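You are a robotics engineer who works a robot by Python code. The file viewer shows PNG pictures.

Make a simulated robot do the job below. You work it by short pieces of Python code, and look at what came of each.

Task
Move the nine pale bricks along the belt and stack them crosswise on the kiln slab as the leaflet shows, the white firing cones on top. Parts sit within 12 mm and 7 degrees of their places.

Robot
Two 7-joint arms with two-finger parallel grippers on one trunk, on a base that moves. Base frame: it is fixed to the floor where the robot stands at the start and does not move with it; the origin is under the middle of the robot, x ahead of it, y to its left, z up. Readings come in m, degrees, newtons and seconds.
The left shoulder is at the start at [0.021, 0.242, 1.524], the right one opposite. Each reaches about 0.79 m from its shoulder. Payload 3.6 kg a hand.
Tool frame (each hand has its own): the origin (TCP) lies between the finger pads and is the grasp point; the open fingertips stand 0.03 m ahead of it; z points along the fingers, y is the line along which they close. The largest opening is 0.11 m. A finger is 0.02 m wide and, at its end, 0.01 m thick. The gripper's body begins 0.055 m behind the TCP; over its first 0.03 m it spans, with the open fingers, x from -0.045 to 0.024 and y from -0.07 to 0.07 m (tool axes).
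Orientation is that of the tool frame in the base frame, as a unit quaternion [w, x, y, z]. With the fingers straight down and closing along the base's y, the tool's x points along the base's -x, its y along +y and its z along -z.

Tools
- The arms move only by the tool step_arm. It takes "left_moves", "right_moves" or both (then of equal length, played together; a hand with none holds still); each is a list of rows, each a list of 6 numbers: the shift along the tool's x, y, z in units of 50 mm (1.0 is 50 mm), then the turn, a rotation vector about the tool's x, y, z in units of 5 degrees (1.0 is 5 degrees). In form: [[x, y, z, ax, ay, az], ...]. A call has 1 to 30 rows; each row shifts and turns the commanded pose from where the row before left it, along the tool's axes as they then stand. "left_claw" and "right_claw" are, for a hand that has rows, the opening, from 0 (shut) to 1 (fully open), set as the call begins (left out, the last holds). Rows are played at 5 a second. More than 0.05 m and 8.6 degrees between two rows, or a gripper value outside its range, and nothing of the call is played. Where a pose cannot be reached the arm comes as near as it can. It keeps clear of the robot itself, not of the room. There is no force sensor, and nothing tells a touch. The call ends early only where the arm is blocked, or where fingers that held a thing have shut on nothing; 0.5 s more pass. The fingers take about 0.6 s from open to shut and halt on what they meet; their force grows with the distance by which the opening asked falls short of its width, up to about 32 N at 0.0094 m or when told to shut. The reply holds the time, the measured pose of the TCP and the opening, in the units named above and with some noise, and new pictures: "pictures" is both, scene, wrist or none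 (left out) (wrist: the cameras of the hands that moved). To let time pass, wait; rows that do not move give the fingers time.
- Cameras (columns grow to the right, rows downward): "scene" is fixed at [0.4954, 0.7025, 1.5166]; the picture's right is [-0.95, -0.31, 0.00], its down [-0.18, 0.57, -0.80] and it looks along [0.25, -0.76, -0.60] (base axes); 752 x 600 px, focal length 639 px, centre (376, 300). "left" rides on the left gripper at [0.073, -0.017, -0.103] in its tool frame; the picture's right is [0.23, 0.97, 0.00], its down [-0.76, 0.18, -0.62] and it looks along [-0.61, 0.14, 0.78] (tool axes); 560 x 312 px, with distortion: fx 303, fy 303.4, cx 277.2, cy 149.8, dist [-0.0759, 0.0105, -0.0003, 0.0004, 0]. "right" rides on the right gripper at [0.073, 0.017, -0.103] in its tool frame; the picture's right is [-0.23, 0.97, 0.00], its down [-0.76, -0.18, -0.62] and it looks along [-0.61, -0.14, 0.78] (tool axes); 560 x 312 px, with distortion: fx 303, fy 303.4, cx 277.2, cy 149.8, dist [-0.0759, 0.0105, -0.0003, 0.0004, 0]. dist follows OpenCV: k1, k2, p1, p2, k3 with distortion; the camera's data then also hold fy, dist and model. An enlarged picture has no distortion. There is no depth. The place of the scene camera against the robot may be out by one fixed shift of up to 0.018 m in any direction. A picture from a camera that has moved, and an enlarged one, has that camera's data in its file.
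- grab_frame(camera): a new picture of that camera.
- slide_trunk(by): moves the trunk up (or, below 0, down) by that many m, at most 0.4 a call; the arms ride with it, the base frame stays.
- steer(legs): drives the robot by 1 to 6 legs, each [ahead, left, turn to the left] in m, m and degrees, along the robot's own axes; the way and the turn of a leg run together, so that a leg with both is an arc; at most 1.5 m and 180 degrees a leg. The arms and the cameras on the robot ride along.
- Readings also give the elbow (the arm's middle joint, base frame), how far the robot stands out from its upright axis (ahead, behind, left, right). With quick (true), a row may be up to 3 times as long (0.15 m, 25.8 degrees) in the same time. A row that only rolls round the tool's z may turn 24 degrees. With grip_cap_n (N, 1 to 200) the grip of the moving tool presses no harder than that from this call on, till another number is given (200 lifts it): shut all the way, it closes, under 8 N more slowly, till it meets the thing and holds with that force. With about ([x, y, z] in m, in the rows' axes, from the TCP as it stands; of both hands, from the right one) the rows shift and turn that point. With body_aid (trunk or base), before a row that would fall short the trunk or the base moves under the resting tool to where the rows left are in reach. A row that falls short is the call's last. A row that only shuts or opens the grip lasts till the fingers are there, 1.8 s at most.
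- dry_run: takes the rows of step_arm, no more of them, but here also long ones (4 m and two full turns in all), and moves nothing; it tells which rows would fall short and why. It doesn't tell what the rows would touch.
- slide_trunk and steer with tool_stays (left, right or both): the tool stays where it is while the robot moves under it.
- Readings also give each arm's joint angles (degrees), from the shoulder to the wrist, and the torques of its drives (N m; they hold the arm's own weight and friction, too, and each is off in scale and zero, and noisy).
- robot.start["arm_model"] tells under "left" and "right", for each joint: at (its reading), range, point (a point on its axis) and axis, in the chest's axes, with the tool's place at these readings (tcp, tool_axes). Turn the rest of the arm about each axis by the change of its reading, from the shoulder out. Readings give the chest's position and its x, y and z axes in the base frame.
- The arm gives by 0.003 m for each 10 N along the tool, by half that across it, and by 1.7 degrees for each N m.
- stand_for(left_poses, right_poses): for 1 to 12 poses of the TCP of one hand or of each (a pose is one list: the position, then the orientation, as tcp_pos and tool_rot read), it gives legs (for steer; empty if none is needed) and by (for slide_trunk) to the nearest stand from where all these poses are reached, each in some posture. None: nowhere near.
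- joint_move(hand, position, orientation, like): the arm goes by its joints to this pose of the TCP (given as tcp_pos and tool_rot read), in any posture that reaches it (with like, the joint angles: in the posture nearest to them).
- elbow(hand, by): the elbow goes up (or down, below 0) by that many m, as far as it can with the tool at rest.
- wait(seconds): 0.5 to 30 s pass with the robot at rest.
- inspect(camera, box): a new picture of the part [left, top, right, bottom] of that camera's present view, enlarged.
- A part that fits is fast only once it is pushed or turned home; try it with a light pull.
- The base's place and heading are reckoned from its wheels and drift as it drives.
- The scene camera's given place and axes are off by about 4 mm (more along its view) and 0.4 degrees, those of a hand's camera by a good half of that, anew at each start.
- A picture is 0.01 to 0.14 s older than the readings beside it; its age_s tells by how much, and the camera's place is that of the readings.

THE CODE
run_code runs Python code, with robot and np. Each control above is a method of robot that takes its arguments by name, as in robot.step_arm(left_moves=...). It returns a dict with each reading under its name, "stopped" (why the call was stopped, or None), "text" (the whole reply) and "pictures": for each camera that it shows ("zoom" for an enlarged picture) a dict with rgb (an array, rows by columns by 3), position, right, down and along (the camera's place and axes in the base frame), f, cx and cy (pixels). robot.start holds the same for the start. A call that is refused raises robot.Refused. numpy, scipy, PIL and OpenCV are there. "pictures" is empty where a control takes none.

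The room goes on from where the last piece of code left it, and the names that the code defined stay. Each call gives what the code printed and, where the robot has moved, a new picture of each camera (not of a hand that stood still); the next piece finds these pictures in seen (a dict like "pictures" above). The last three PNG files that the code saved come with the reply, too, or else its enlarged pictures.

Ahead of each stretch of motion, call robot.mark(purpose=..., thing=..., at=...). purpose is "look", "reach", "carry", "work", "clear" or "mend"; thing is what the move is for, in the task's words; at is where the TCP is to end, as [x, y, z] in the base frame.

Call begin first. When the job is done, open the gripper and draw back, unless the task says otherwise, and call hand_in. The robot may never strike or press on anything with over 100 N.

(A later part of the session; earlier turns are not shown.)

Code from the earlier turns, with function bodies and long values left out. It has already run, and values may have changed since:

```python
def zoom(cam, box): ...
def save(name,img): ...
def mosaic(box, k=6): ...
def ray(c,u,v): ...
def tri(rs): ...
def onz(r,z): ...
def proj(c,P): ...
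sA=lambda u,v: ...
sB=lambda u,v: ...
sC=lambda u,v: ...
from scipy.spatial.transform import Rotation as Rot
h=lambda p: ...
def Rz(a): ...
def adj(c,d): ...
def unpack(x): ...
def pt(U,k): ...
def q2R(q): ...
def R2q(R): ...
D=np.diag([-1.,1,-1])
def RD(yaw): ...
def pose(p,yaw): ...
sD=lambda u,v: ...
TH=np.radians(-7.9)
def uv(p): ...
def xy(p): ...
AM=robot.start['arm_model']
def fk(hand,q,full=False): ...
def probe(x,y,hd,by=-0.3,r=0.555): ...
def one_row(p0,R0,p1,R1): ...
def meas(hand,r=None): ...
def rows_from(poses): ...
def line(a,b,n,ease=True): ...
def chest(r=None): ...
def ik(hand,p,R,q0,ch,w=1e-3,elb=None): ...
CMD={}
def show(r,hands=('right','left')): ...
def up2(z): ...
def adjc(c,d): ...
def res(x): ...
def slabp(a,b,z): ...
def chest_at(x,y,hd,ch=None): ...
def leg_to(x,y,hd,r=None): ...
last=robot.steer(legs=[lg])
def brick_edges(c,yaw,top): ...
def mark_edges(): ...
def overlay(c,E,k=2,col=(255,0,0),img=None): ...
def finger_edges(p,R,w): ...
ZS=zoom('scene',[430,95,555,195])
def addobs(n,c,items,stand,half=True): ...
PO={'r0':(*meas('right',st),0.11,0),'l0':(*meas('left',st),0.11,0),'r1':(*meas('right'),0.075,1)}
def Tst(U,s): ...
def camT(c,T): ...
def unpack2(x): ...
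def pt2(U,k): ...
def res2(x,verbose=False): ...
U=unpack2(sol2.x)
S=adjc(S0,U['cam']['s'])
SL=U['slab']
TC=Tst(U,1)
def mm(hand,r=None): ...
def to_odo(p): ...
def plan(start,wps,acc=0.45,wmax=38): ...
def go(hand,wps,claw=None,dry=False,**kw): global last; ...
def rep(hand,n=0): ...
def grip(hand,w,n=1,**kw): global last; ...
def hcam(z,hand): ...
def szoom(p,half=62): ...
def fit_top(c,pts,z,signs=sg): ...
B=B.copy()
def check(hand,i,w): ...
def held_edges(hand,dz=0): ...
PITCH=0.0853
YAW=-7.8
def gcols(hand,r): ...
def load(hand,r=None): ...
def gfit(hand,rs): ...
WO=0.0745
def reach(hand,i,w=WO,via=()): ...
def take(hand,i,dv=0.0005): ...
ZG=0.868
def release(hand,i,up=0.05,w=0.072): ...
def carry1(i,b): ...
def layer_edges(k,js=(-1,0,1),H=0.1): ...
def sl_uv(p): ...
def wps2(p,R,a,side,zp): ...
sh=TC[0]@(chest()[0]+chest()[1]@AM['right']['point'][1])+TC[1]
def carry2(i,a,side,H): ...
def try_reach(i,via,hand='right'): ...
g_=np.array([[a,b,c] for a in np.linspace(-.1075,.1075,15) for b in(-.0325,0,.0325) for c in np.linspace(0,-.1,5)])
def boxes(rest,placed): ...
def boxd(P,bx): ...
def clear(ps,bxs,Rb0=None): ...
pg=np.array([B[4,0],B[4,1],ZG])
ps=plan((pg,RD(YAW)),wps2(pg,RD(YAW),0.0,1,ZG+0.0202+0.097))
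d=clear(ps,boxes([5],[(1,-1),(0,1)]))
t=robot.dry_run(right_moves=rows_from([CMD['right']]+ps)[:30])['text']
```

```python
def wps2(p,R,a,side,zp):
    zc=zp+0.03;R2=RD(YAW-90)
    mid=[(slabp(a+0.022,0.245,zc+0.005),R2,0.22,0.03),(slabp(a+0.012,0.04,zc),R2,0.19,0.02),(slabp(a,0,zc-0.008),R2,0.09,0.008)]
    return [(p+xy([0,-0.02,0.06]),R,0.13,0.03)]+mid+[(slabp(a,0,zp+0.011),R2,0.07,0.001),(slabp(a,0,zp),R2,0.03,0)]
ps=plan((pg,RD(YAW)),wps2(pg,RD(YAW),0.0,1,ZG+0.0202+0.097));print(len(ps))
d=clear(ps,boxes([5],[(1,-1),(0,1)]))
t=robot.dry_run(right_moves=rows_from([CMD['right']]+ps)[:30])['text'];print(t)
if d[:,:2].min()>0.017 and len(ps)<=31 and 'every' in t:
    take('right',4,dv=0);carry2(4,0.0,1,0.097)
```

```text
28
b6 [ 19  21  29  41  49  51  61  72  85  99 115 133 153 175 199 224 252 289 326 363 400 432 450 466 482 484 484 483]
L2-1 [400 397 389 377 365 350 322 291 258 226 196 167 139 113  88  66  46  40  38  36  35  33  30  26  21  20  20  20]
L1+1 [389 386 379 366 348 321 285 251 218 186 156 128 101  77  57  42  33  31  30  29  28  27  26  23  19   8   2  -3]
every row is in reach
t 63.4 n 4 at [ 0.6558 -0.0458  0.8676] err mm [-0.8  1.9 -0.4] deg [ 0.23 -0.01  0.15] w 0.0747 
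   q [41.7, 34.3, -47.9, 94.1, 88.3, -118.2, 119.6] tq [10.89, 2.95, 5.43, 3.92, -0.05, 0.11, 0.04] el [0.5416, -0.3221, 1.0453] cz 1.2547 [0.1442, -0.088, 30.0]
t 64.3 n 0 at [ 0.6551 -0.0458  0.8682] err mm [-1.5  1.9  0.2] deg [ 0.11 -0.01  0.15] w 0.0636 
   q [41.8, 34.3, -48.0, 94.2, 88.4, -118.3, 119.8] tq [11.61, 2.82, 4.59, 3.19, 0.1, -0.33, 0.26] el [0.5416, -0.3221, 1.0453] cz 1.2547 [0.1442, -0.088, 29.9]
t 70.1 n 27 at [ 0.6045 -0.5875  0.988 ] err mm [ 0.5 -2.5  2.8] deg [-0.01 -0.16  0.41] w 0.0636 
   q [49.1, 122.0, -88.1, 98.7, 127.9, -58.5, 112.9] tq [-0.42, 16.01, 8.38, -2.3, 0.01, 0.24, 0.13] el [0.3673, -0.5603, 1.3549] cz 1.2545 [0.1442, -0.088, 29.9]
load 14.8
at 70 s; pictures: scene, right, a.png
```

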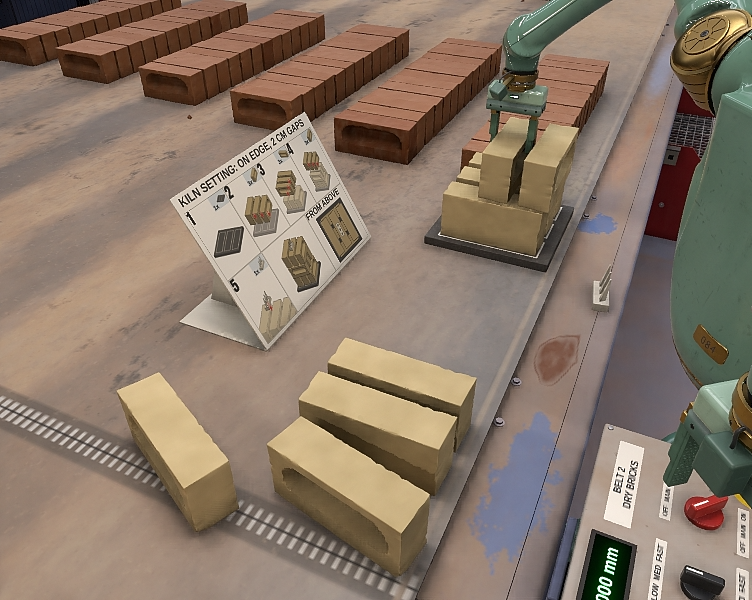

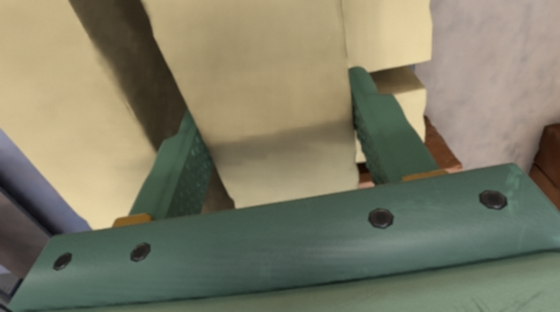

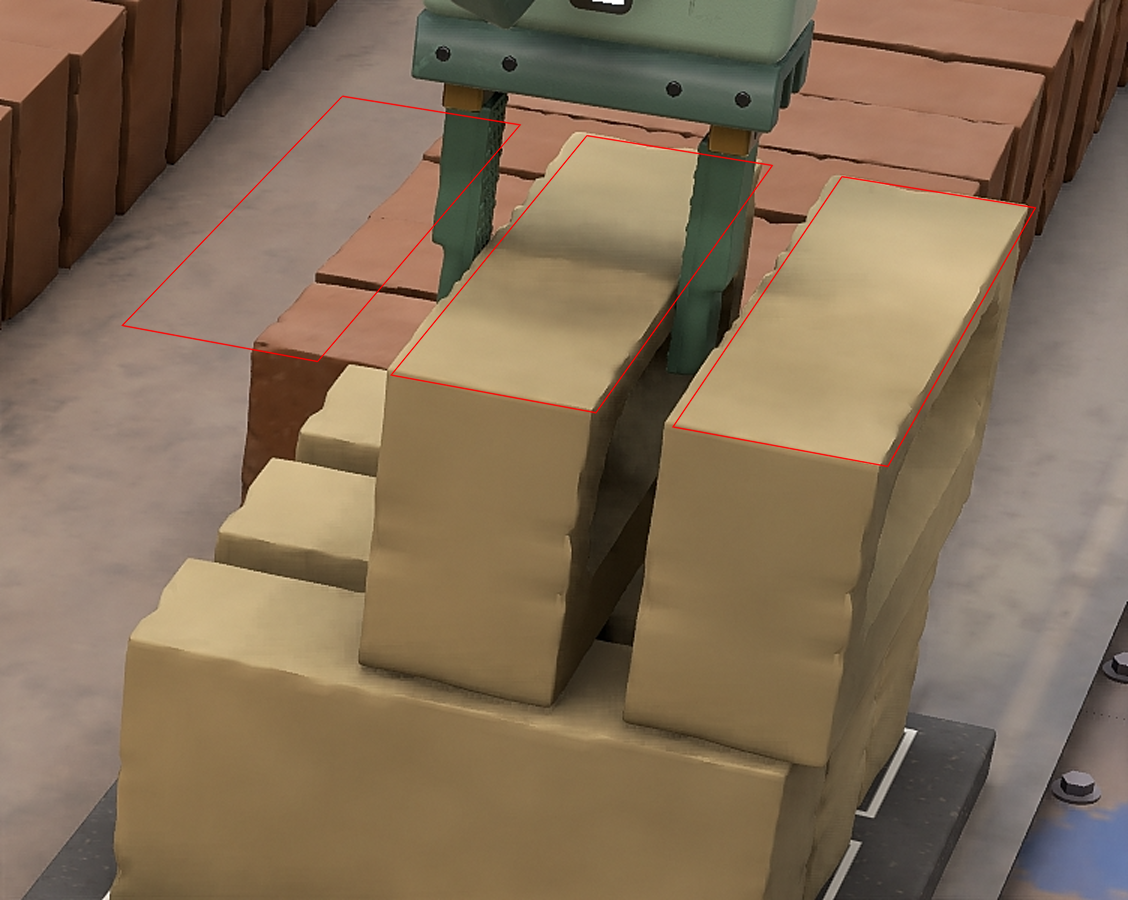

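```python
release('right',4)
_=reach('right',5,via=[(slabp(-0.015,0.22,1.037),RD(YAW-45),0.22,0.06)]);print(load('right'))
pg=np.array([B[5,0],B[5,1],ZG])
ps=plan((pg,RD(YAW)),wps2(pg,RD(YAW),PITCH-0.0005,1,ZG+0.0202+0.097));print(len(ps))
d=clear(ps,boxes([6],[(1,0),(1,-1),(0,1)]))
t=robot.dry_run(right_moves=rows_from([CMD['right']]+ps)[:30])['text'];print(t)
```

```text
t 70.9 n 0 at [ 0.6035 -0.5849  0.9856] err mm [-0.5  0.1  0.4] deg [ 0.15 -0.17  0.16] w 0.0717 
   q [48.8, 121.7, -88.4, 98.7, 127.6, -57.8, 113.4] tq [-1.33, 12.68, 4.83, -1.73, -0.07, 0.1, 0.08] el [0.3673, -0.5605, 1.3539] cz 1.2545 [0.1442, -0.088, 30.0]
t 72.0 n 4 at [ 0.6026 -0.5857  1.0343] err mm [-1.4 -0.8 -0.9] deg [-0.01 -0.16  0.16] w 0.0717 
   q [47.1, 126.9, -82.0, 100.4, 132.9, -64.6, 113.9] tq [-1.53, 12.9, 5.23, -2.08, 0.07, -0.08, 0.09] el [0.3512, -0.5516, 1.38] cz 1.2544 [0.1442, -0.088, 30.0]
t 76.3 n 19 at [0.6654 0.0375 0.9058] err mm [-1.7  2.1 -1.2] deg [ 0.    0.   -0.07] w 0.075 
   q [53.3, 22.0, -51.4, 82.0, 92.1, -124.8, 125.1] tq [13.12, 0.2, 5.04, 3.92, -0.09, 0.09, 0.02] el [0.5603, -0.237, 1.0657] cz 1.2523 [0.1442, -0.088, 30.0]
-1.7
28
b7 [ 19  22  29  42  51  60  77  96 115 136 159 184 211 240 271 305 334 371 408 446 483 515 534 550 566 568 568 568]
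L2+0 [484 481 473 460 444 411 369 329 290 252 215 181 148 118  90  65  46  40  38  36  34  32  30  25  21  20  20  20]
L2-1 [484 480 473 460 447 425 392 356 320 286 254 224 197 173 153 138 127 125 123 121 119 118 115 111 106 105 105 105]
L1+1 [473 470 462 450 431 396 354 312 272 233 196 161 127  96  68  46  33  31  30  29  28  27  26  23  19   8   2  -3]
every row is in reach
at 76 s; pictures: scene, right, a.png, b.png
```

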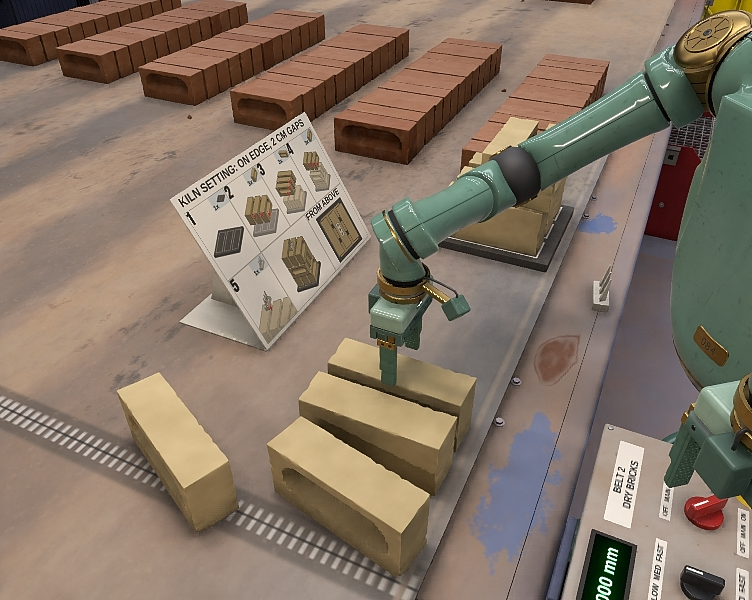

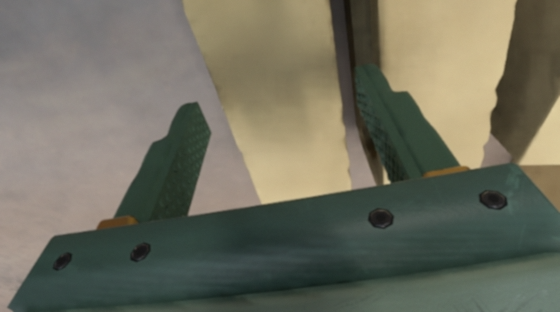

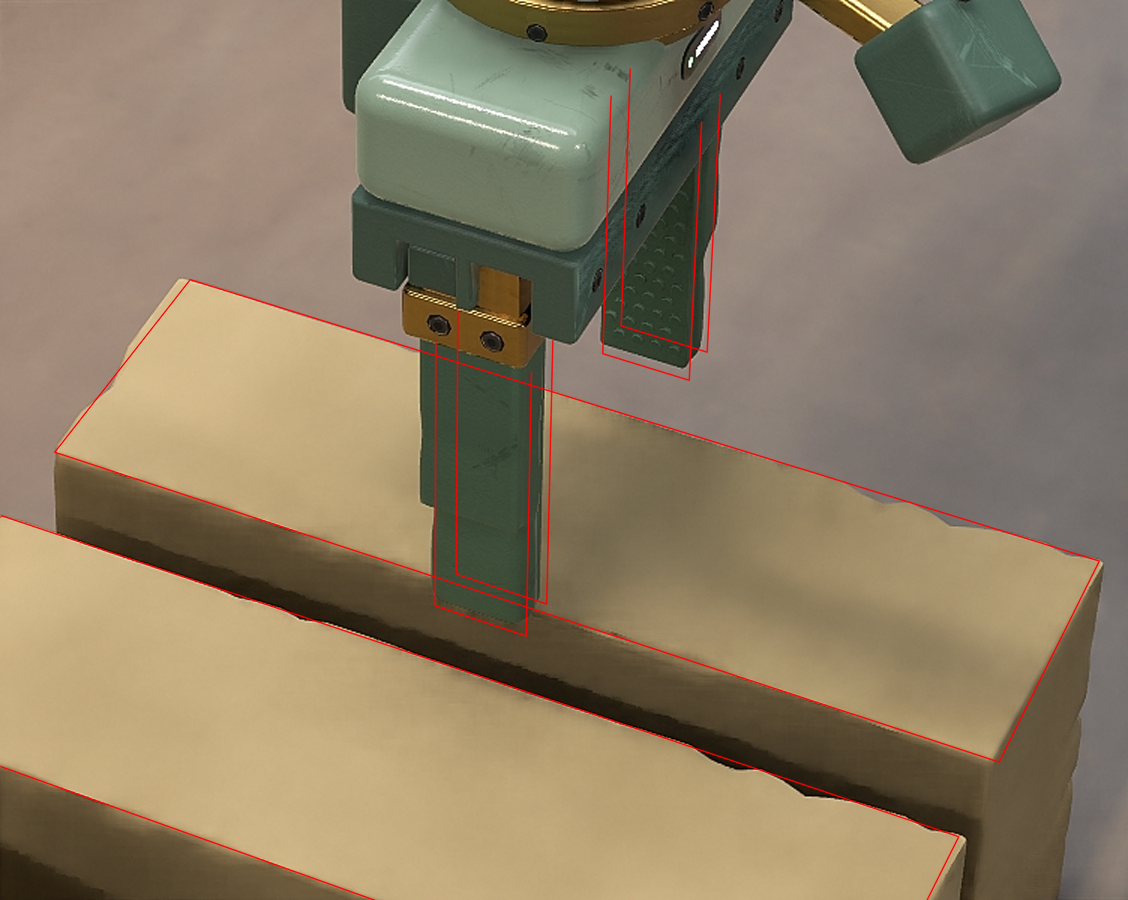

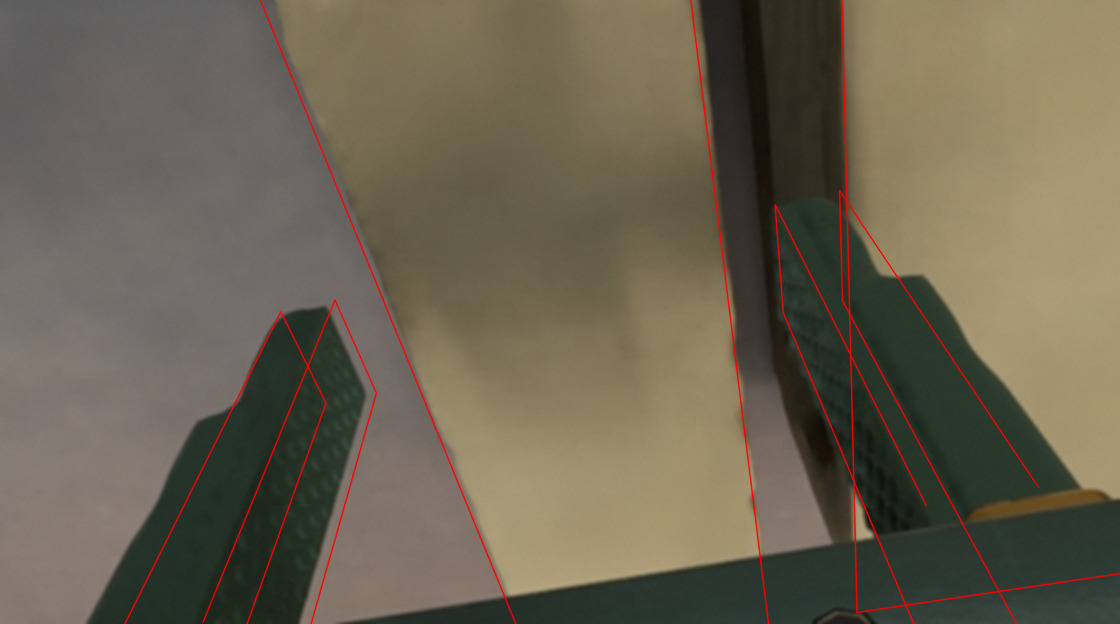

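```python
B[5,0]+=0.001
take('right',5,dv=0);carry2(5,PITCH-0.0005,1,0.097)
```

```text
t 77.4 n 4 at [0.6674 0.0373 0.8684] err mm [-0.7  1.9  0.4] deg [ 0.    0.   -0.07] w 0.075 
   q [50.3, 20.5, -51.4, 77.3, 84.7, -117.5, 118.1] tq [12.98, 1.0, 4.73, 4.23, -0.03, 0.08, 0.03] el [0.5501, -0.2361, 1.0537] cz 1.2522 [0.1442, -0.088, 30.0]
t 78.3 n 0 at [0.6672 0.0374 0.8672] err mm [-0.9  2.  -0.8] deg [-0.01 -0.11 -0.07] w 0.0639 
   q [50.3, 20.5, -51.4, 77.3, 84.6, -117.4, 118.1] tq [12.91, 1.64, 4.63, 3.65, 0.18, -0.36, 0.0] el [0.552, -0.2343, 1.0505] cz 1.2533 [0.1442, -0.0879, 30.0]
t 84.1 n 27 at [ 0.69   -0.5978  0.9889] err mm [ 1.9 -1.3  3.7] deg [ 0.08 -0.09 -0.  ] w 0.0638 
   q [38.5, 109.5, -73.3, 78.2, 136.6, -67.9, 110.7] tq [3.23, 21.8, 8.08, -3.46, -0.14, -0.05, 0.15] el [0.4291, -0.5481, 1.324] cz 1.2538 [0.1442, -0.088, 29.9]
load 16.3
at 84 s; pictures: scene, right, a.png
```

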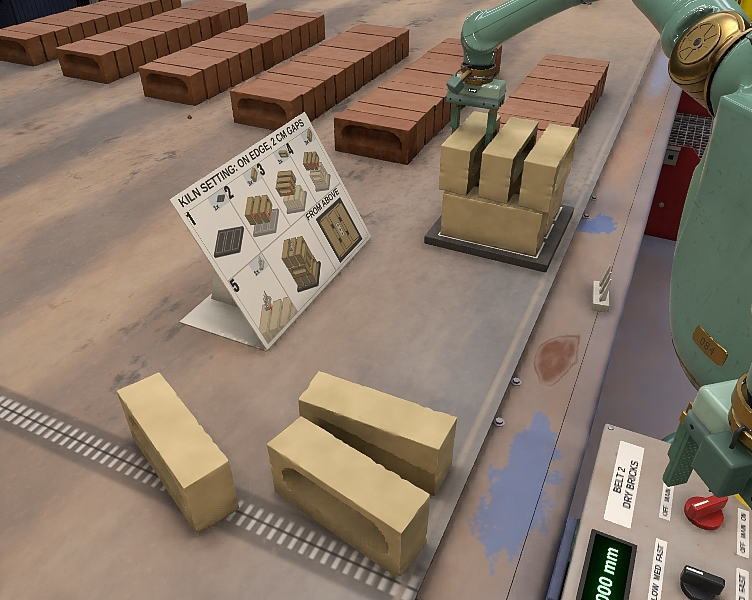

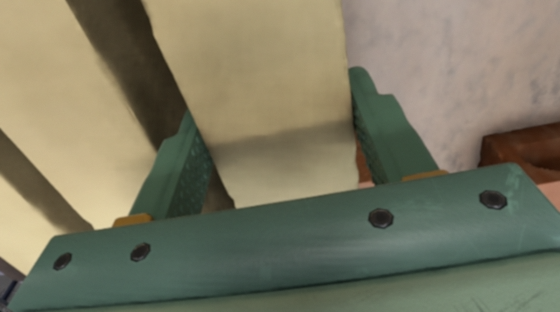

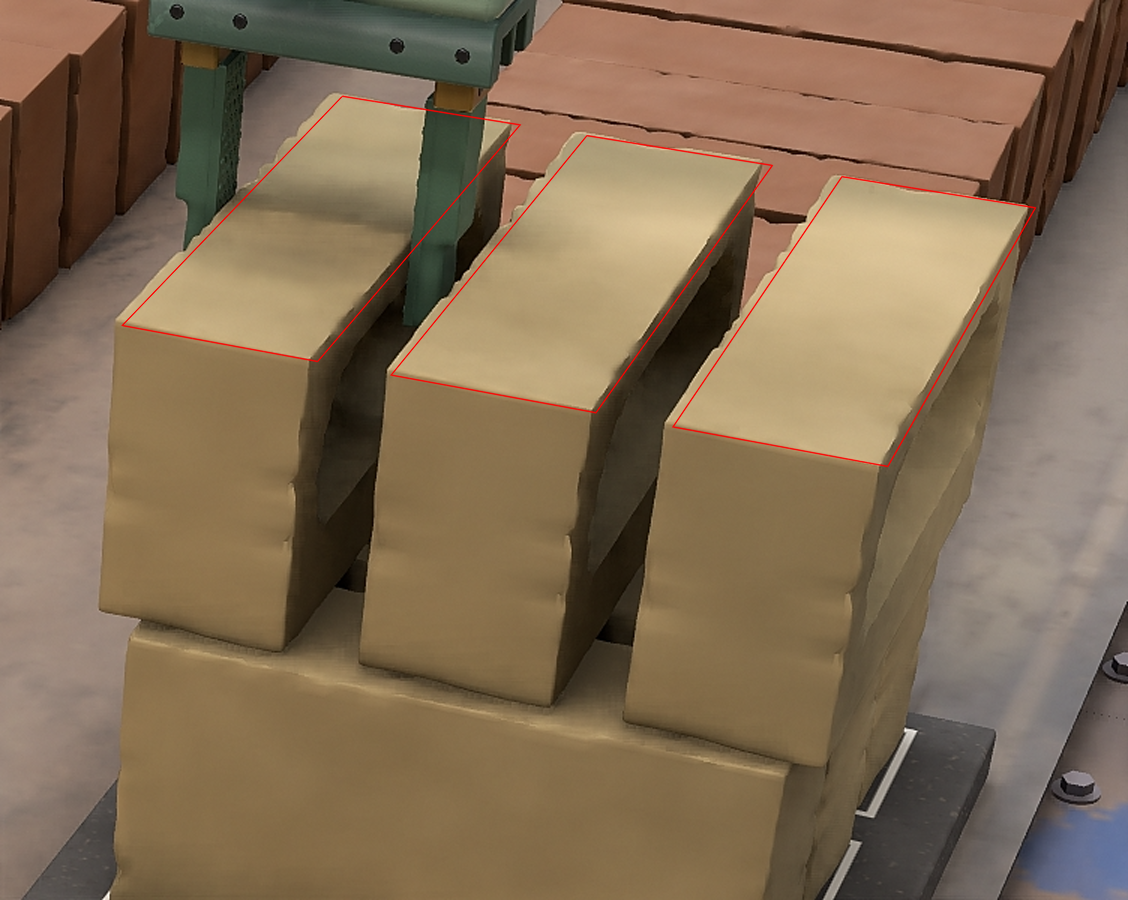

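```python
release('right',5)
B[6,0]+=0.001
Z7=reach('right',6,w=0.08,via=[(slabp(0.01,0.24,1.037),RD(YAW-55),0.22,0.08)]);print(load('right'))
def wps3(p,R,b,zp,R2=None):
    zc=zp+0.03;R2=RD(YAW) if R2 is None else R2
    return [(p+xy([0,-0.02,0.06]),R,0.13,0.03),(slabp(0.0,0.30,zc+0.005),R2,0.22,0.08),(slabp(-0.001,b,zc),R2,0.2,0.02),(slabp(-0.001,b,zp+0.011),R2,0.07,0.001),(slabp(-0.001,b,zp),R2,0.03,0)]
pg=np.array([B[6,0],B[6,1],ZG])
ps=plan((pg,RD(YAW)),wps3(pg,RD(YAW),-PITCH+0.0005,ZG+0.0202+0.1972));print(len(ps))
d=clear(ps,boxes([7],[(1,0),(1,-1),(0,1)]))
t=robot.dry_run(right_moves=rows_from([CMD['right']]+ps)[:30])['text'];print(t)
```

```text
t 84.9 n 2 at [ 0.6888 -0.5966  0.9878] err mm [ 0.8 -0.1  0.4] deg [ 0.08 -0.09 -0.  ] w 0.0717 
   q [38.4, 109.3, -73.4, 78.1, 136.6, -67.8, 110.6] tq [1.08, 15.65, 4.68, -2.39, -0.04, 0.09, 0.12] el [0.4314, -0.5507, 1.321] cz 1.2538 [0.1442, -0.088, 29.9]
t 86.2 n 4 at [ 0.6891 -0.5946  1.039 ] err mm [1.1 1.9 1.6] deg [ 0.08 -0.09 -0.  ] w 0.0717 
   q [37.7, 114.1, -67.7, 79.9, 139.7, -75.0, 113.4] tq [1.03, 15.8, 5.18, -2.62, 0.09, -0.04, 0.06] el [0.4202, -0.5488, 1.3444] cz 1.2537 [0.1442, -0.088, 30.0]
t 90.7 n 21 at [0.6784 0.1207 0.9069] err mm [-1.6  1.8 -0.1] deg [ 0.22 -0.13  0.27] w 0.0797 
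   q [60.3, 5.3, -48.6, 57.2, 80.8, -118.5, 114.2] tq [14.83, -0.93, 3.42, 4.59, -0.03, 0.07, 0.1] el [0.5445, -0.147, 1.0869] cz 1.254 [0.1442, -0.088, 30.0]
-2.4
28
b8 [ 23  26  34  46  67 104 143 185 227 270 313 356 400 444 484 523 561 600 638 677 716 755 793 817 827 825 824 824]
L2+0 [568 565 557 545 524 487 447 408 369 329 290 251 211 171 133  95  59  32  30  29  29  28  28  27  20   8   2  -3]
L2-1 [568 565 557 545 524 487 447 408 369 329 290 251 211 171 133  95  59  32  30  29  29  28  28  27  20   8   2  -3]
L1+1 [557 554 547 534 513 476 437 398 360 323 288 256 227 200 175 154 137 130 130 129 129 132 145 157 160 151 147 143]
every row is in reach
at 91 s; pictures: scene, right, a.png, b.png
```

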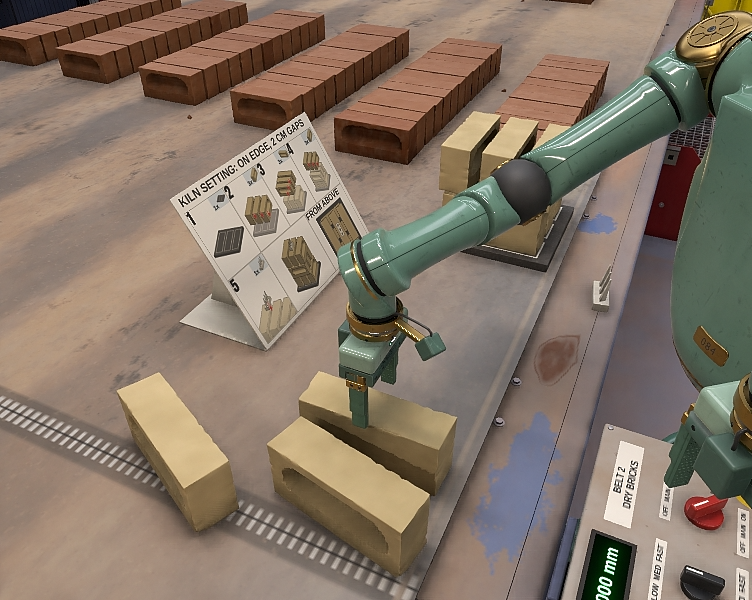

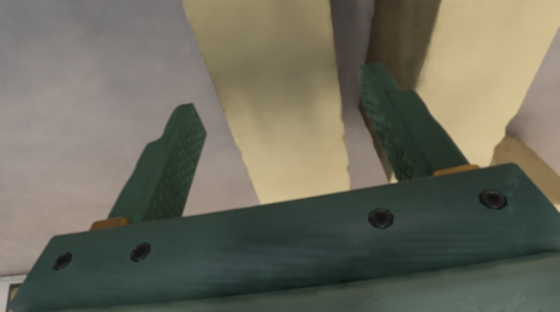

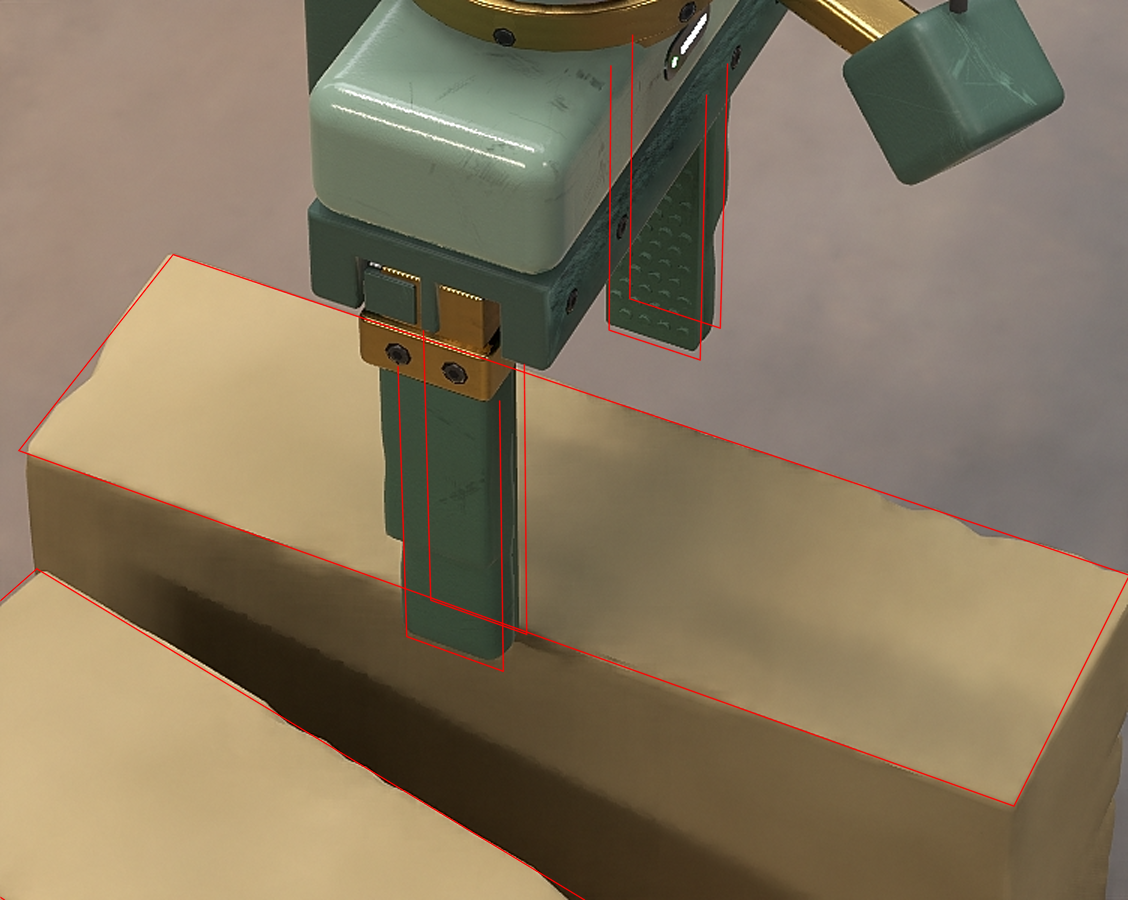

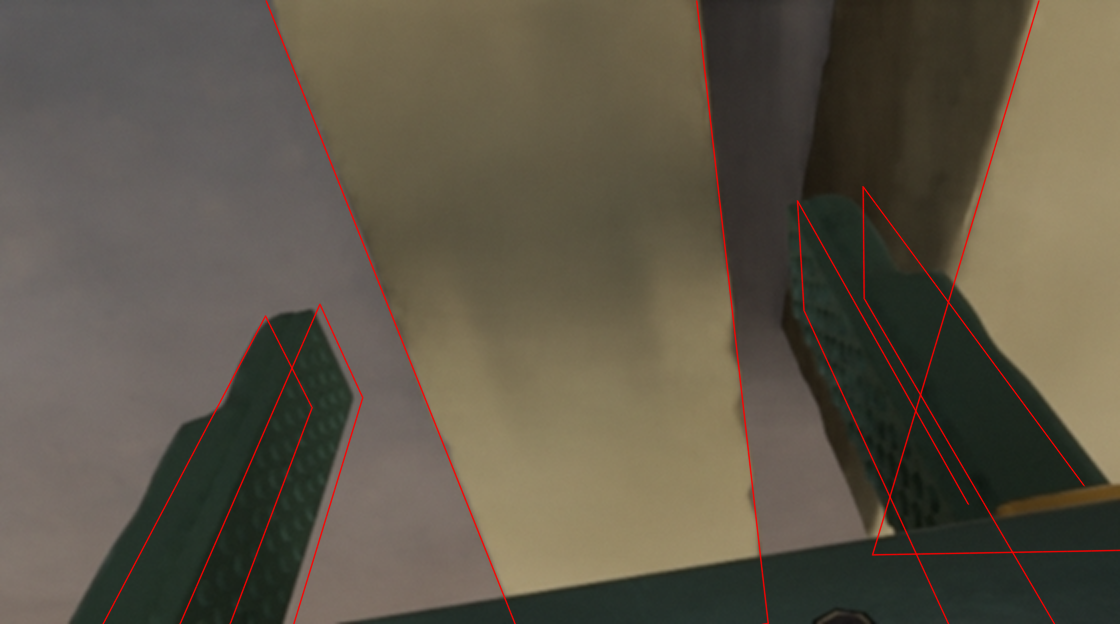

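```python
take('right',6,dv=-0.0005)
p,R=CMD['right'];zp=ZG+0.0202+0.1972
robot.mark(purpose='carry',thing='seventh pale brick',at=to_odo(slabp(0,-PITCH,zp)))
go('right',wps3(p,R,-PITCH+0.001,zp));print('load',load('right'))
save('a.png',overlay(szoom(slabp(0,0,1.0),95),layer_edges(2),k=1.5))
```

```text
t 91.9 n 4 at [0.6792 0.1161 0.8684] err mm [-0.7 -2.3  0.4] deg [ 0.22 -0.13  0.27] w 0.0797 
   q [58.3, 4.4, -49.7, 52.3, 75.4, -110.2, 108.0] tq [14.45, -1.18, 3.37, 4.69, -0.01, 0.04, 0.09] el [0.5373, -0.1416, 1.0766] cz 1.254 [0.1442, -0.088, 29.9]
t 92.9 n 0 at [0.6784 0.1202 0.869 ] err mm [-1.5  1.8  1. ] deg [0.   0.   0.15] w 0.0639 
   q [58.7, 3.9, -49.8, 51.5, 75.2, -110.1, 107.9] tq [13.48, -0.94, 2.65, 4.4, 0.3, -0.7, 0.06] el [0.5366, -0.1388, 1.0801] cz 1.2536 [0.1443, -0.0879, 30.0]
t 98.7 n 27 at [ 0.5943 -0.673   1.0882] err mm [ 2.8 -4.6  2.8] deg [0.12 0.11 0.15] w 0.0638 
   q [77.4, 126.5, -83.3, 82.2, 132.8, -100.8, 25.4] tq [-3.62, 6.15, 7.27, -0.53, 0.75, -0.34, 0.19] el [0.3122, -0.5794, 1.3049] cz 1.255 [0.1443, -0.088, 30.0]
load 3.7
at 99 s; pictures: scene, right, a.png
```

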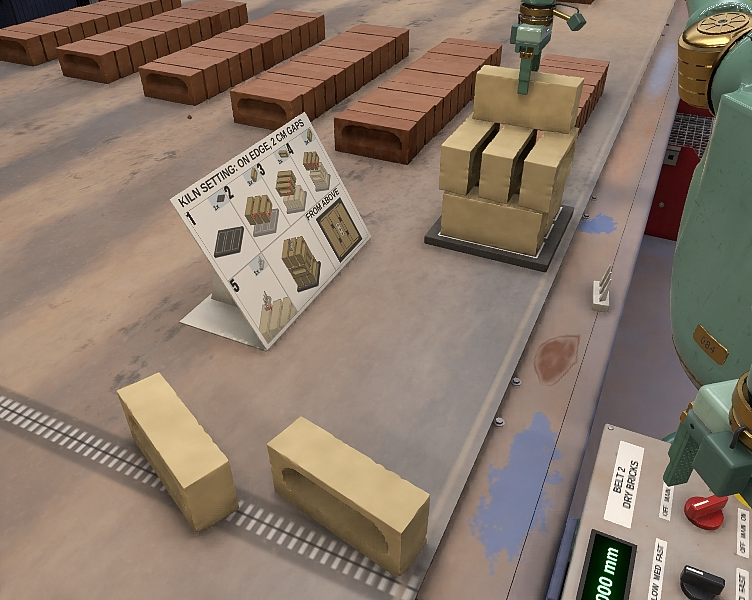

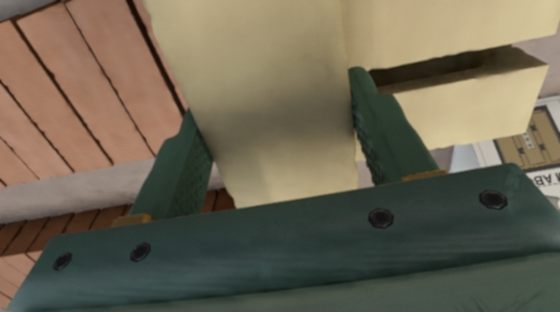

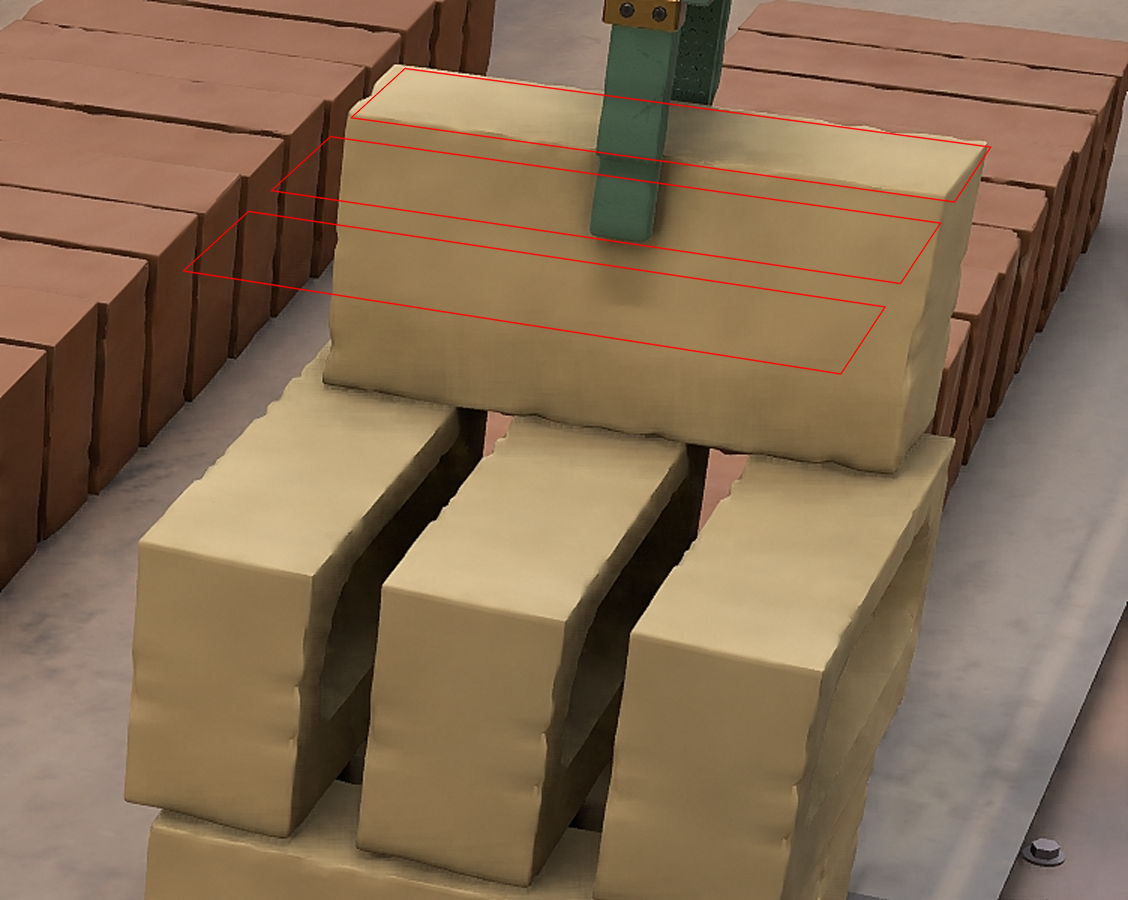

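```python
p,R=CMD['right']
robot.mark(purpose='clear',thing='seventh pale brick',at=to_odo(p+[0,0,0.05]))
go('right',[(p+[0.002,-0.0035,0],R,0.03,0)]);print(load('right'))
release('right',6,w=0.082)
save('a.png',overlay(szoom(slabp(0,0,1.0),95),layer_edges(2,[-1])+layer_edges(1),k=1.5))
ZR8=zoom('right',[90,0,470,212]);save('b.png',overlay(hcam(ZR8,'right'),layer_edges(2,[-1])+layer_edges(1)))
```

```text
t 99.4 n 2 at [ 0.5943 -0.673   1.0882] err mm [ 0.8 -1.1  2.8] deg [0.12 0.11 0.15] w 0.0638 
   q [77.4, 126.3, -83.4, 81.8, 132.8, -100.8, 25.2] tq [-2.82, 6.84, 7.77, -1.21, 0.12, 0.14, 0.13] el [0.3121, -0.5815, 1.3068] cz 1.2541 [0.1442, -0.0879, 29.9]
6.4
t 100.1 n 0 at [ 0.5938 -0.6734  1.0821] err mm [ 0.3 -1.5 -3.3] deg [0.12 0.11 0.15] w 0.0816 
   q [77.8, 126.2, -84.4, 81.8, 132.3, -99.9, 24.8] tq [-2.98, 5.1, 6.19, -1.34, -0.06, 0.09, 0.03] el [0.3141, -0.5793, 1.3038] cz 1.2541 [0.1442, -0.088, 30.0]
t 101.1 n 4 at [ 0.5917 -0.6708  1.1353] err mm [-1.9  1.  -0.1] deg [0.01 0.11 0.15] w 0.0816 
   q [71.4, 128.0, -75.2, 81.2, 138.8, -106.5, 27.2] tq [-3.22, 7.12, 5.97, -1.34, 0.03, 0.0, 0.05] el [0.3103, -0.5745, 1.328] cz 1.2551 [0.1442, -0.088, 30.0]
at 101 s; pictures: scene, right, a.png, b.png
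```

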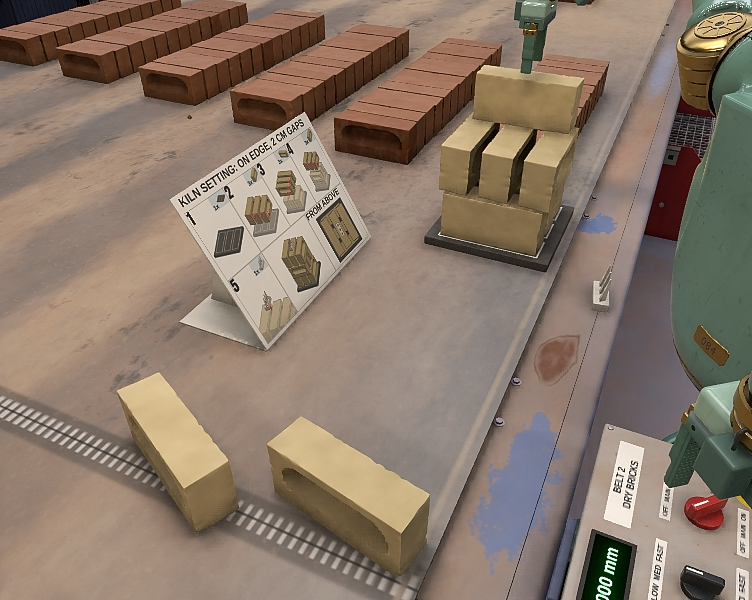

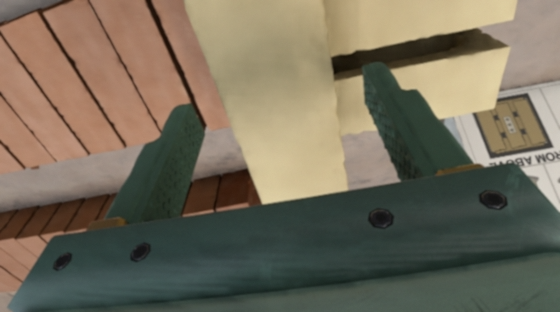

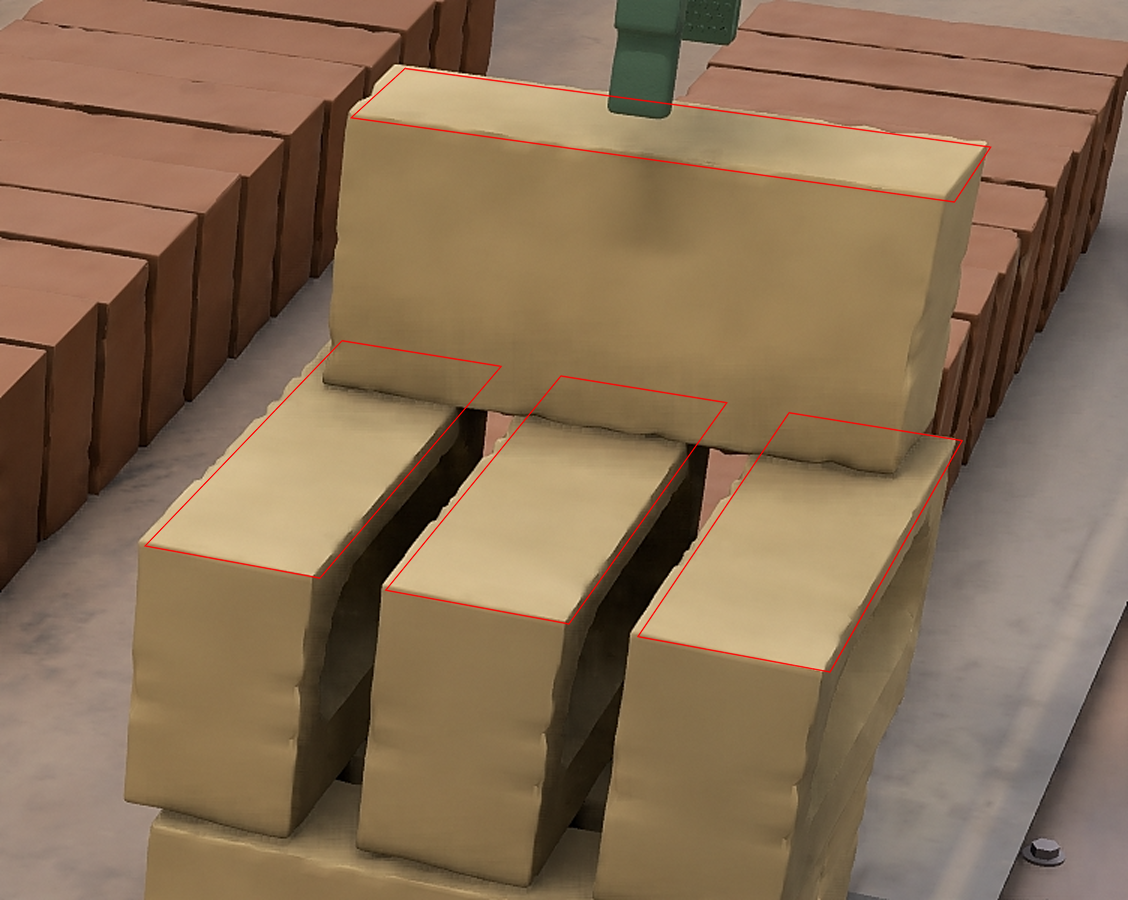

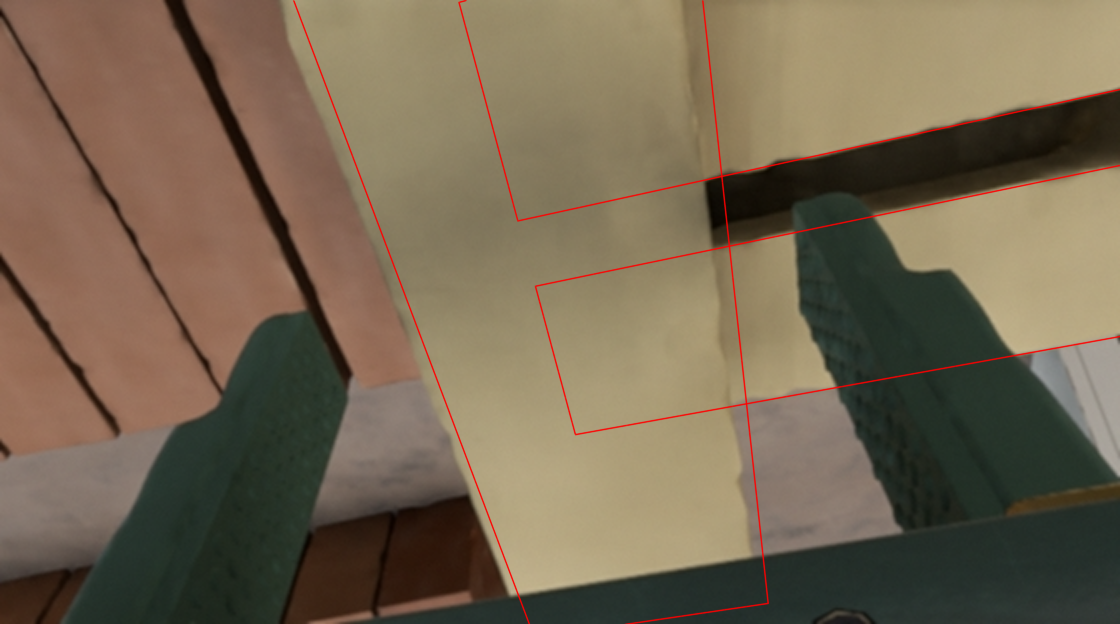

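```python
def stand_of(r):
    if r['legs'] is None: return None
    x,y,hd=last['robot x, y, heading'];p=np.array([x,y,0.])
    for a,l,t in r['legs']: p=p+Rz(np.radians(hd))@[a,l,0];hd+=t
    q=uv(TC[0]@p+TC[1]);return 'u %.3f v %.3f h %.0f by %s'%(q[0],q[1],hd+np.degrees(np.arctan2(TC[0][1,0],TC[0][0,0])-TH),r['by'])
def opose(p,R): return to_odo(p)+R2q(TC[0].T@R)
def RT(yaw,tilt): return Rz(np.radians(yaw))@Rot.from_euler('y',-tilt,degrees=True).as_matrix()@D
print(RT(0,20)[:,2])
for hand in('left','right'):
    for i,tilts in((7,(0,)),(8,(0,10,20,30,40))):
        for tl in tilts:
            R=RT(np.degrees(B[i,2]),tl)
            r=robot.stand_for(**{hand+'_poses':[opose([B[i,0],B[i,1],z],R) for z in(0.86,0.93)]});print(hand,i+1,tl,r['legs'],stand_of(r))
def probe2(a,l,t,by=0.0,r=0.565):
    x,y,hd=last['robot x, y, heading'];b=np.array([x,y,0.])+Rz(np.radians(hd))@[a,l,0];hd+=t;out={}
    for hand,s in(('right',-1),('left',1)):
        out[hand+'_poses']=[pose(b+Rz(np.radians(hd))@(np.array([0.055,s*0.242,1.252+by-0.19-0.1])+r*np.array([np.cos(np.radians(an)),s*np.sin(np.radians(an)),0])),hd+s*an) for an in(-10,40,90)]
    rr=robot.stand_for(**out);return stand_of({'legs':[[a,l,t]],'by':by}),stand_of(rr)
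for t in(-30,-60,-90,-120):
    for a,l in[(0,0),(0,-0.075),(-0.075,-0.075),(-0.075,-0.15),(-0.15,-0.15),(-0.15,-0.225),(-0.225,-0.3)]:
        print(probe2(a,l,t))
```

```text
[ 0.342   0.     -0.9397]
left 8 0 [[0.0, 0.0, -30.0]] u 0.155 v -0.068 h 9 by -0.1
left 9 0 None None
left 9 10 None None
left 9 20 [[0.0, 0.0, -60.0]] u 0.155 v -0.068 h -21 by -0.2
left 9 30 [[0.0, 0.0, -60.0]] u 0.155 v -0.068 h -21 by -0.2
left 9 40 [[0.0, 0.0, -60.0]] u 0.155 v -0.068 h -21 by -0.2
right 8 0 [[0.0, 0.0, 30.0]] u 0.155 v -0.068 h 69 by -0.1
right 9 0 None None
right 9 10 [[0.375, 0.525, 0.0], [0.0, 0.0, 15.0]] u 0.118 v 0.576 h 54 by -0.3
right 9 20 [[0.375, 0.525, 0.0], [0.0, 0.0, 15.0]] u 0.118 v 0.576 h 54 by -0.3
right 9 30 [[0.375, 0.525, 0.0]] u 0.118 v 0.576 h 39 by -0.1
right 9 40 [[0.375, 0.525, 0.0]] u 0.118 v 0.576 h 39 by -0.1
('u 0.155 v -0.068 h 9 by 0.0', 'u 0.155 v -0.068 h 9 by -0.1')
('u 0.202 v -0.127 h 9 by 0.0', None)
('u 0.144 v -0.174 h 9 by 0.0', 'u 0.144 v -0.174 h 9 by -0.1')
('u 0.191 v -0.232 h 9 by 0.0', None)
('u 0.132 v -0.279 h 9 by 0.0', 'u 0.132 v -0.279 h 9 by -0.1')
('u 0.179 v -0.338 h 9 by 0.0', 'u 0.179 v -0.338 h 9 by -0.1')
('u 0.168 v -0.443 h 9 by 0.0', 'u 0.168 v -0.443 h 9 by -0.1')
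('u 0.155 v -0.068 h -21 by 0.0', 'u 0.155 v -0.068 h -21 by -0.1')
('u 0.202 v -0.127 h -21 by 0.0', None)
('u 0.144 v -0.174 h -21 by 0.0', 'u 0.144 v -0.174 h -21 by -0.1')
('u 0.191 v -0.232 h -21 by 0.0', None)
('u 0.132 v -0.279 h -21 by 0.0', 'u 0.132 v -0.279 h -21 by -0.1')
('u 0.179 v -0.338 h -21 by 0.0', 'u 0.179 v -0.338 h -21 by -0.1')
('u 0.168 v -0.443 h -21 by 0.0', 'u 0.168 v -0.443 h -21 by -0.1')
('u 0.155 v -0.068 h -51 by 0.0', 'u 0.155 v -0.068 h -51 by -0.1')
('u 0.202 v -0.127 h -51 by 0.0', None)
('u 0.144 v -0.174 h -51 by 0.0', 'u 0.144 v -0.174 h -51 by -0.1')
('u 0.191 v -0.232 h -51 by 0.0', None)
('u 0.132 v -0.279 h -51 by 0.0', 'u 0.132 v -0.279 h -51 by -0.1')
('u 0.179 v -0.338 h -51 by 0.0', 'u 0.179 v -0.338 h -51 by -0.1')
('u 0.168 v -0.443 h -51 by 0.0', 'u 0.168 v -0.443 h -51 by -0.1')
('u 0.155 v -0.068 h -81 by 0.0', None)
('u 0.202 v -0.127 h -81 by 0.0', None)
('u 0.144 v -0.174 h -81 by 0.0', None)
('u 0.191 v -0.232 h -81 by 0.0', None)
('u 0.132 v -0.279 h -81 by 0.0', None)
('u 0.179 v -0.338 h -81 by 0.0', None)
('u 0.168 v -0.443 h -81 by 0.0', None)
at 101 s; pictures: scene
```

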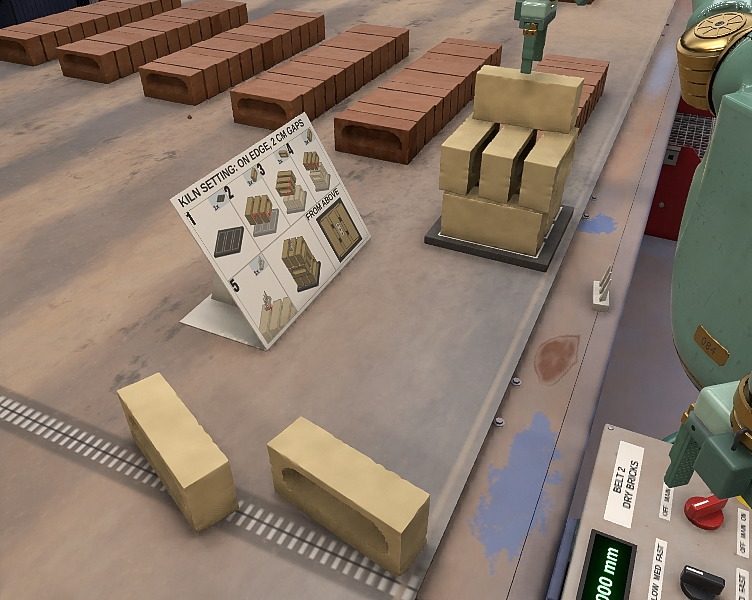

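```python
p1,R1,_,_=PO['r1'];p1=TC[0]@p1+TC[1];R1=TC[0]@R1;cz=adjc(ZS,U['cam']['s'])
for px in [(1290,285),(1380,270),(1487,165),(1410,32),(1205,150)]:
    o,d=ray(cz,*h(px));o=R1.T@(o-p1);d=R1.T@d
    print(px,[(o+d*(y-o[1])/d[1]) for y in(0.005,0.035)])
cp,cR=chest();cp=TC[0]@cp+TC[1];cR=TC[0]@cR
for px in [(712,345),(700,388),(690,200)]:
    o,d=ray(S,*px);o2=cR.T@(o-cp);d2=cR.T@d;q=o2+d2*(0-o2[1])/d2[1];print('chest',px,q,uv(cR@q+cp))
def chest_uv(u,v,hd): p=xy([u,v,0]);return chest_at(p[0],p[1],hd+np.degrees(TH))
y9=np.degrees(B[8,2]);TL=30
g9=np.array([B[8,0],B[8,1],0.868])-Rz(B[8,2])@[0.009,0,0]
for nm,stand,p,R in [('b9',(0.168,-0.07,-35),g9,RT(y9,TL)),('b9up',(0.168,-0.07,-35),g9+[0,0,.06],RT(y9,TL)),
   ('b9 place',(0.172,-0.275,-38),slabp(0.009,0,1.088),RT(YAW-180,TL)),('b9 place up',(0.172,-0.275,-38),slabp(0.035,0,1.14),RT(YAW-180,TL)),
   ('b8',(0.172,-0.275,-38),[B[7,0],B[7,1],0.868],RD(np.degrees(B[7,2]))),('b8 place',(0.172,-0.275,-38),slabp(0,PITCH,1.088),RD(YAW-180)),
   ('cones',(0.172,-0.275,-38),[0.379,-0.396,0.785],RD(-88)),('cones top',(0.172,-0.275,-38),slabp(0,0,1.14),RD(YAW)),
   ('cones2',(0.172,-0.275,-38),[0.379,-0.396,0.785],RD(92)),('cones top2',(0.172,-0.275,-38),slabp(0,0,1.14),RD(YAW+180))]:
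    ch=chest_uv(*stand);s_=ch[0]+ch[1]@AM['left']['point'][1];best=None
    for q7 in(-90,0,90):
        q,e,el=ik('left',p,R,[60,70,-70,70,110,-90,q7],ch)
        if best is None or e<best[1]-1e-4: best=(q,e,el)
    print(nm,round(np.linalg.norm(np.array(p)-0.19*R[:,2]-s_),3),best[0].round(0),round(best[1],4),uv(best[2]))
go('right',[(xy([0.66,-0.25,1.16]),RD(YAW+10),0.22,0)],dry=True)
```

```text
(1290, 285) [array([ 0.0723,  0.005 , -0.0898]), array([ 0.0777,  0.035 , -0.1012])]
(1380, 270) [array([ 0.084 ,  0.005 , -0.0938]), array([ 0.0891,  0.035 , -0.1051])]
(1487, 165) [array([ 0.0958,  0.005 , -0.1101]), array([ 0.1005,  0.035 , -0.121 ])]
(1410, 32) [array([ 0.0828,  0.005 , -0.1263]), array([ 0.088 ,  0.035 , -0.1366])]
(1205, 150) [array([ 0.0581,  0.005 , -0.1064]), array([ 0.0639,  0.035 , -0.1174])]
chest (712, 345) [ 0.1413  0.     -0.268 ] [0.2706 0.0238 0.975 ]
chest (700, 388) [ 0.1392  0.     -0.3472] [0.2631 0.0178 0.8963]
chest (690, 200) [ 0.2245  0.     -0.0391] [0.3518 0.0893 1.1951]
b9 0.58 [ 32.  80. -69.  42. 160. -42. -50.] 0.0 [0.5653 0.3208 1.183 ]
b9up 0.56 [ 48.  90. -82.  54. 154. -42. -41.] 0.0 [0.5523 0.3417 1.2315]
b9 place 0.565 [  93.   20.  -83.   52.  159. -129.  -60.] 0.0 [ 0.6548 -0.2368  1.2405]
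b9 place up 0.586 [  92.   14.  -64.   39.  164. -157.  -43.] 0.0015 [ 0.6409 -0.2659  1.2486]
b8 0.552 [  76.  107. -140.   58.  161.  -49.  -39.] 0.0 [0.4953 0.1708 1.255 ]
b8 place 0.431 [  97.   42.  -87.  100.  130. -115.  -46.] 0.0 [ 0.6796 -0.1223  1.2584]
cones 0.363 [  17.   29.  -65.  117.   62. -118.   66.] 0.0 [ 0.4995 -0.0592  0.9738]
cones top 0.499 [ 127.   19. -127.   79.  151.  -88.  110.] 0.0 [ 0.625  -0.2193  1.3947]
cones2 0.363 [  44.   33.  -95.  117.   67. -100. -101.] 0.0 [ 0.5908 -0.1067  1.0334]
cones top2 0.499 [ 104.   25.  -89.   79.  137. -118.  -48.] 0.0 [ 0.6618 -0.2094  1.2962]
11 every row is in reach
at 101 s; pictures: scene
```

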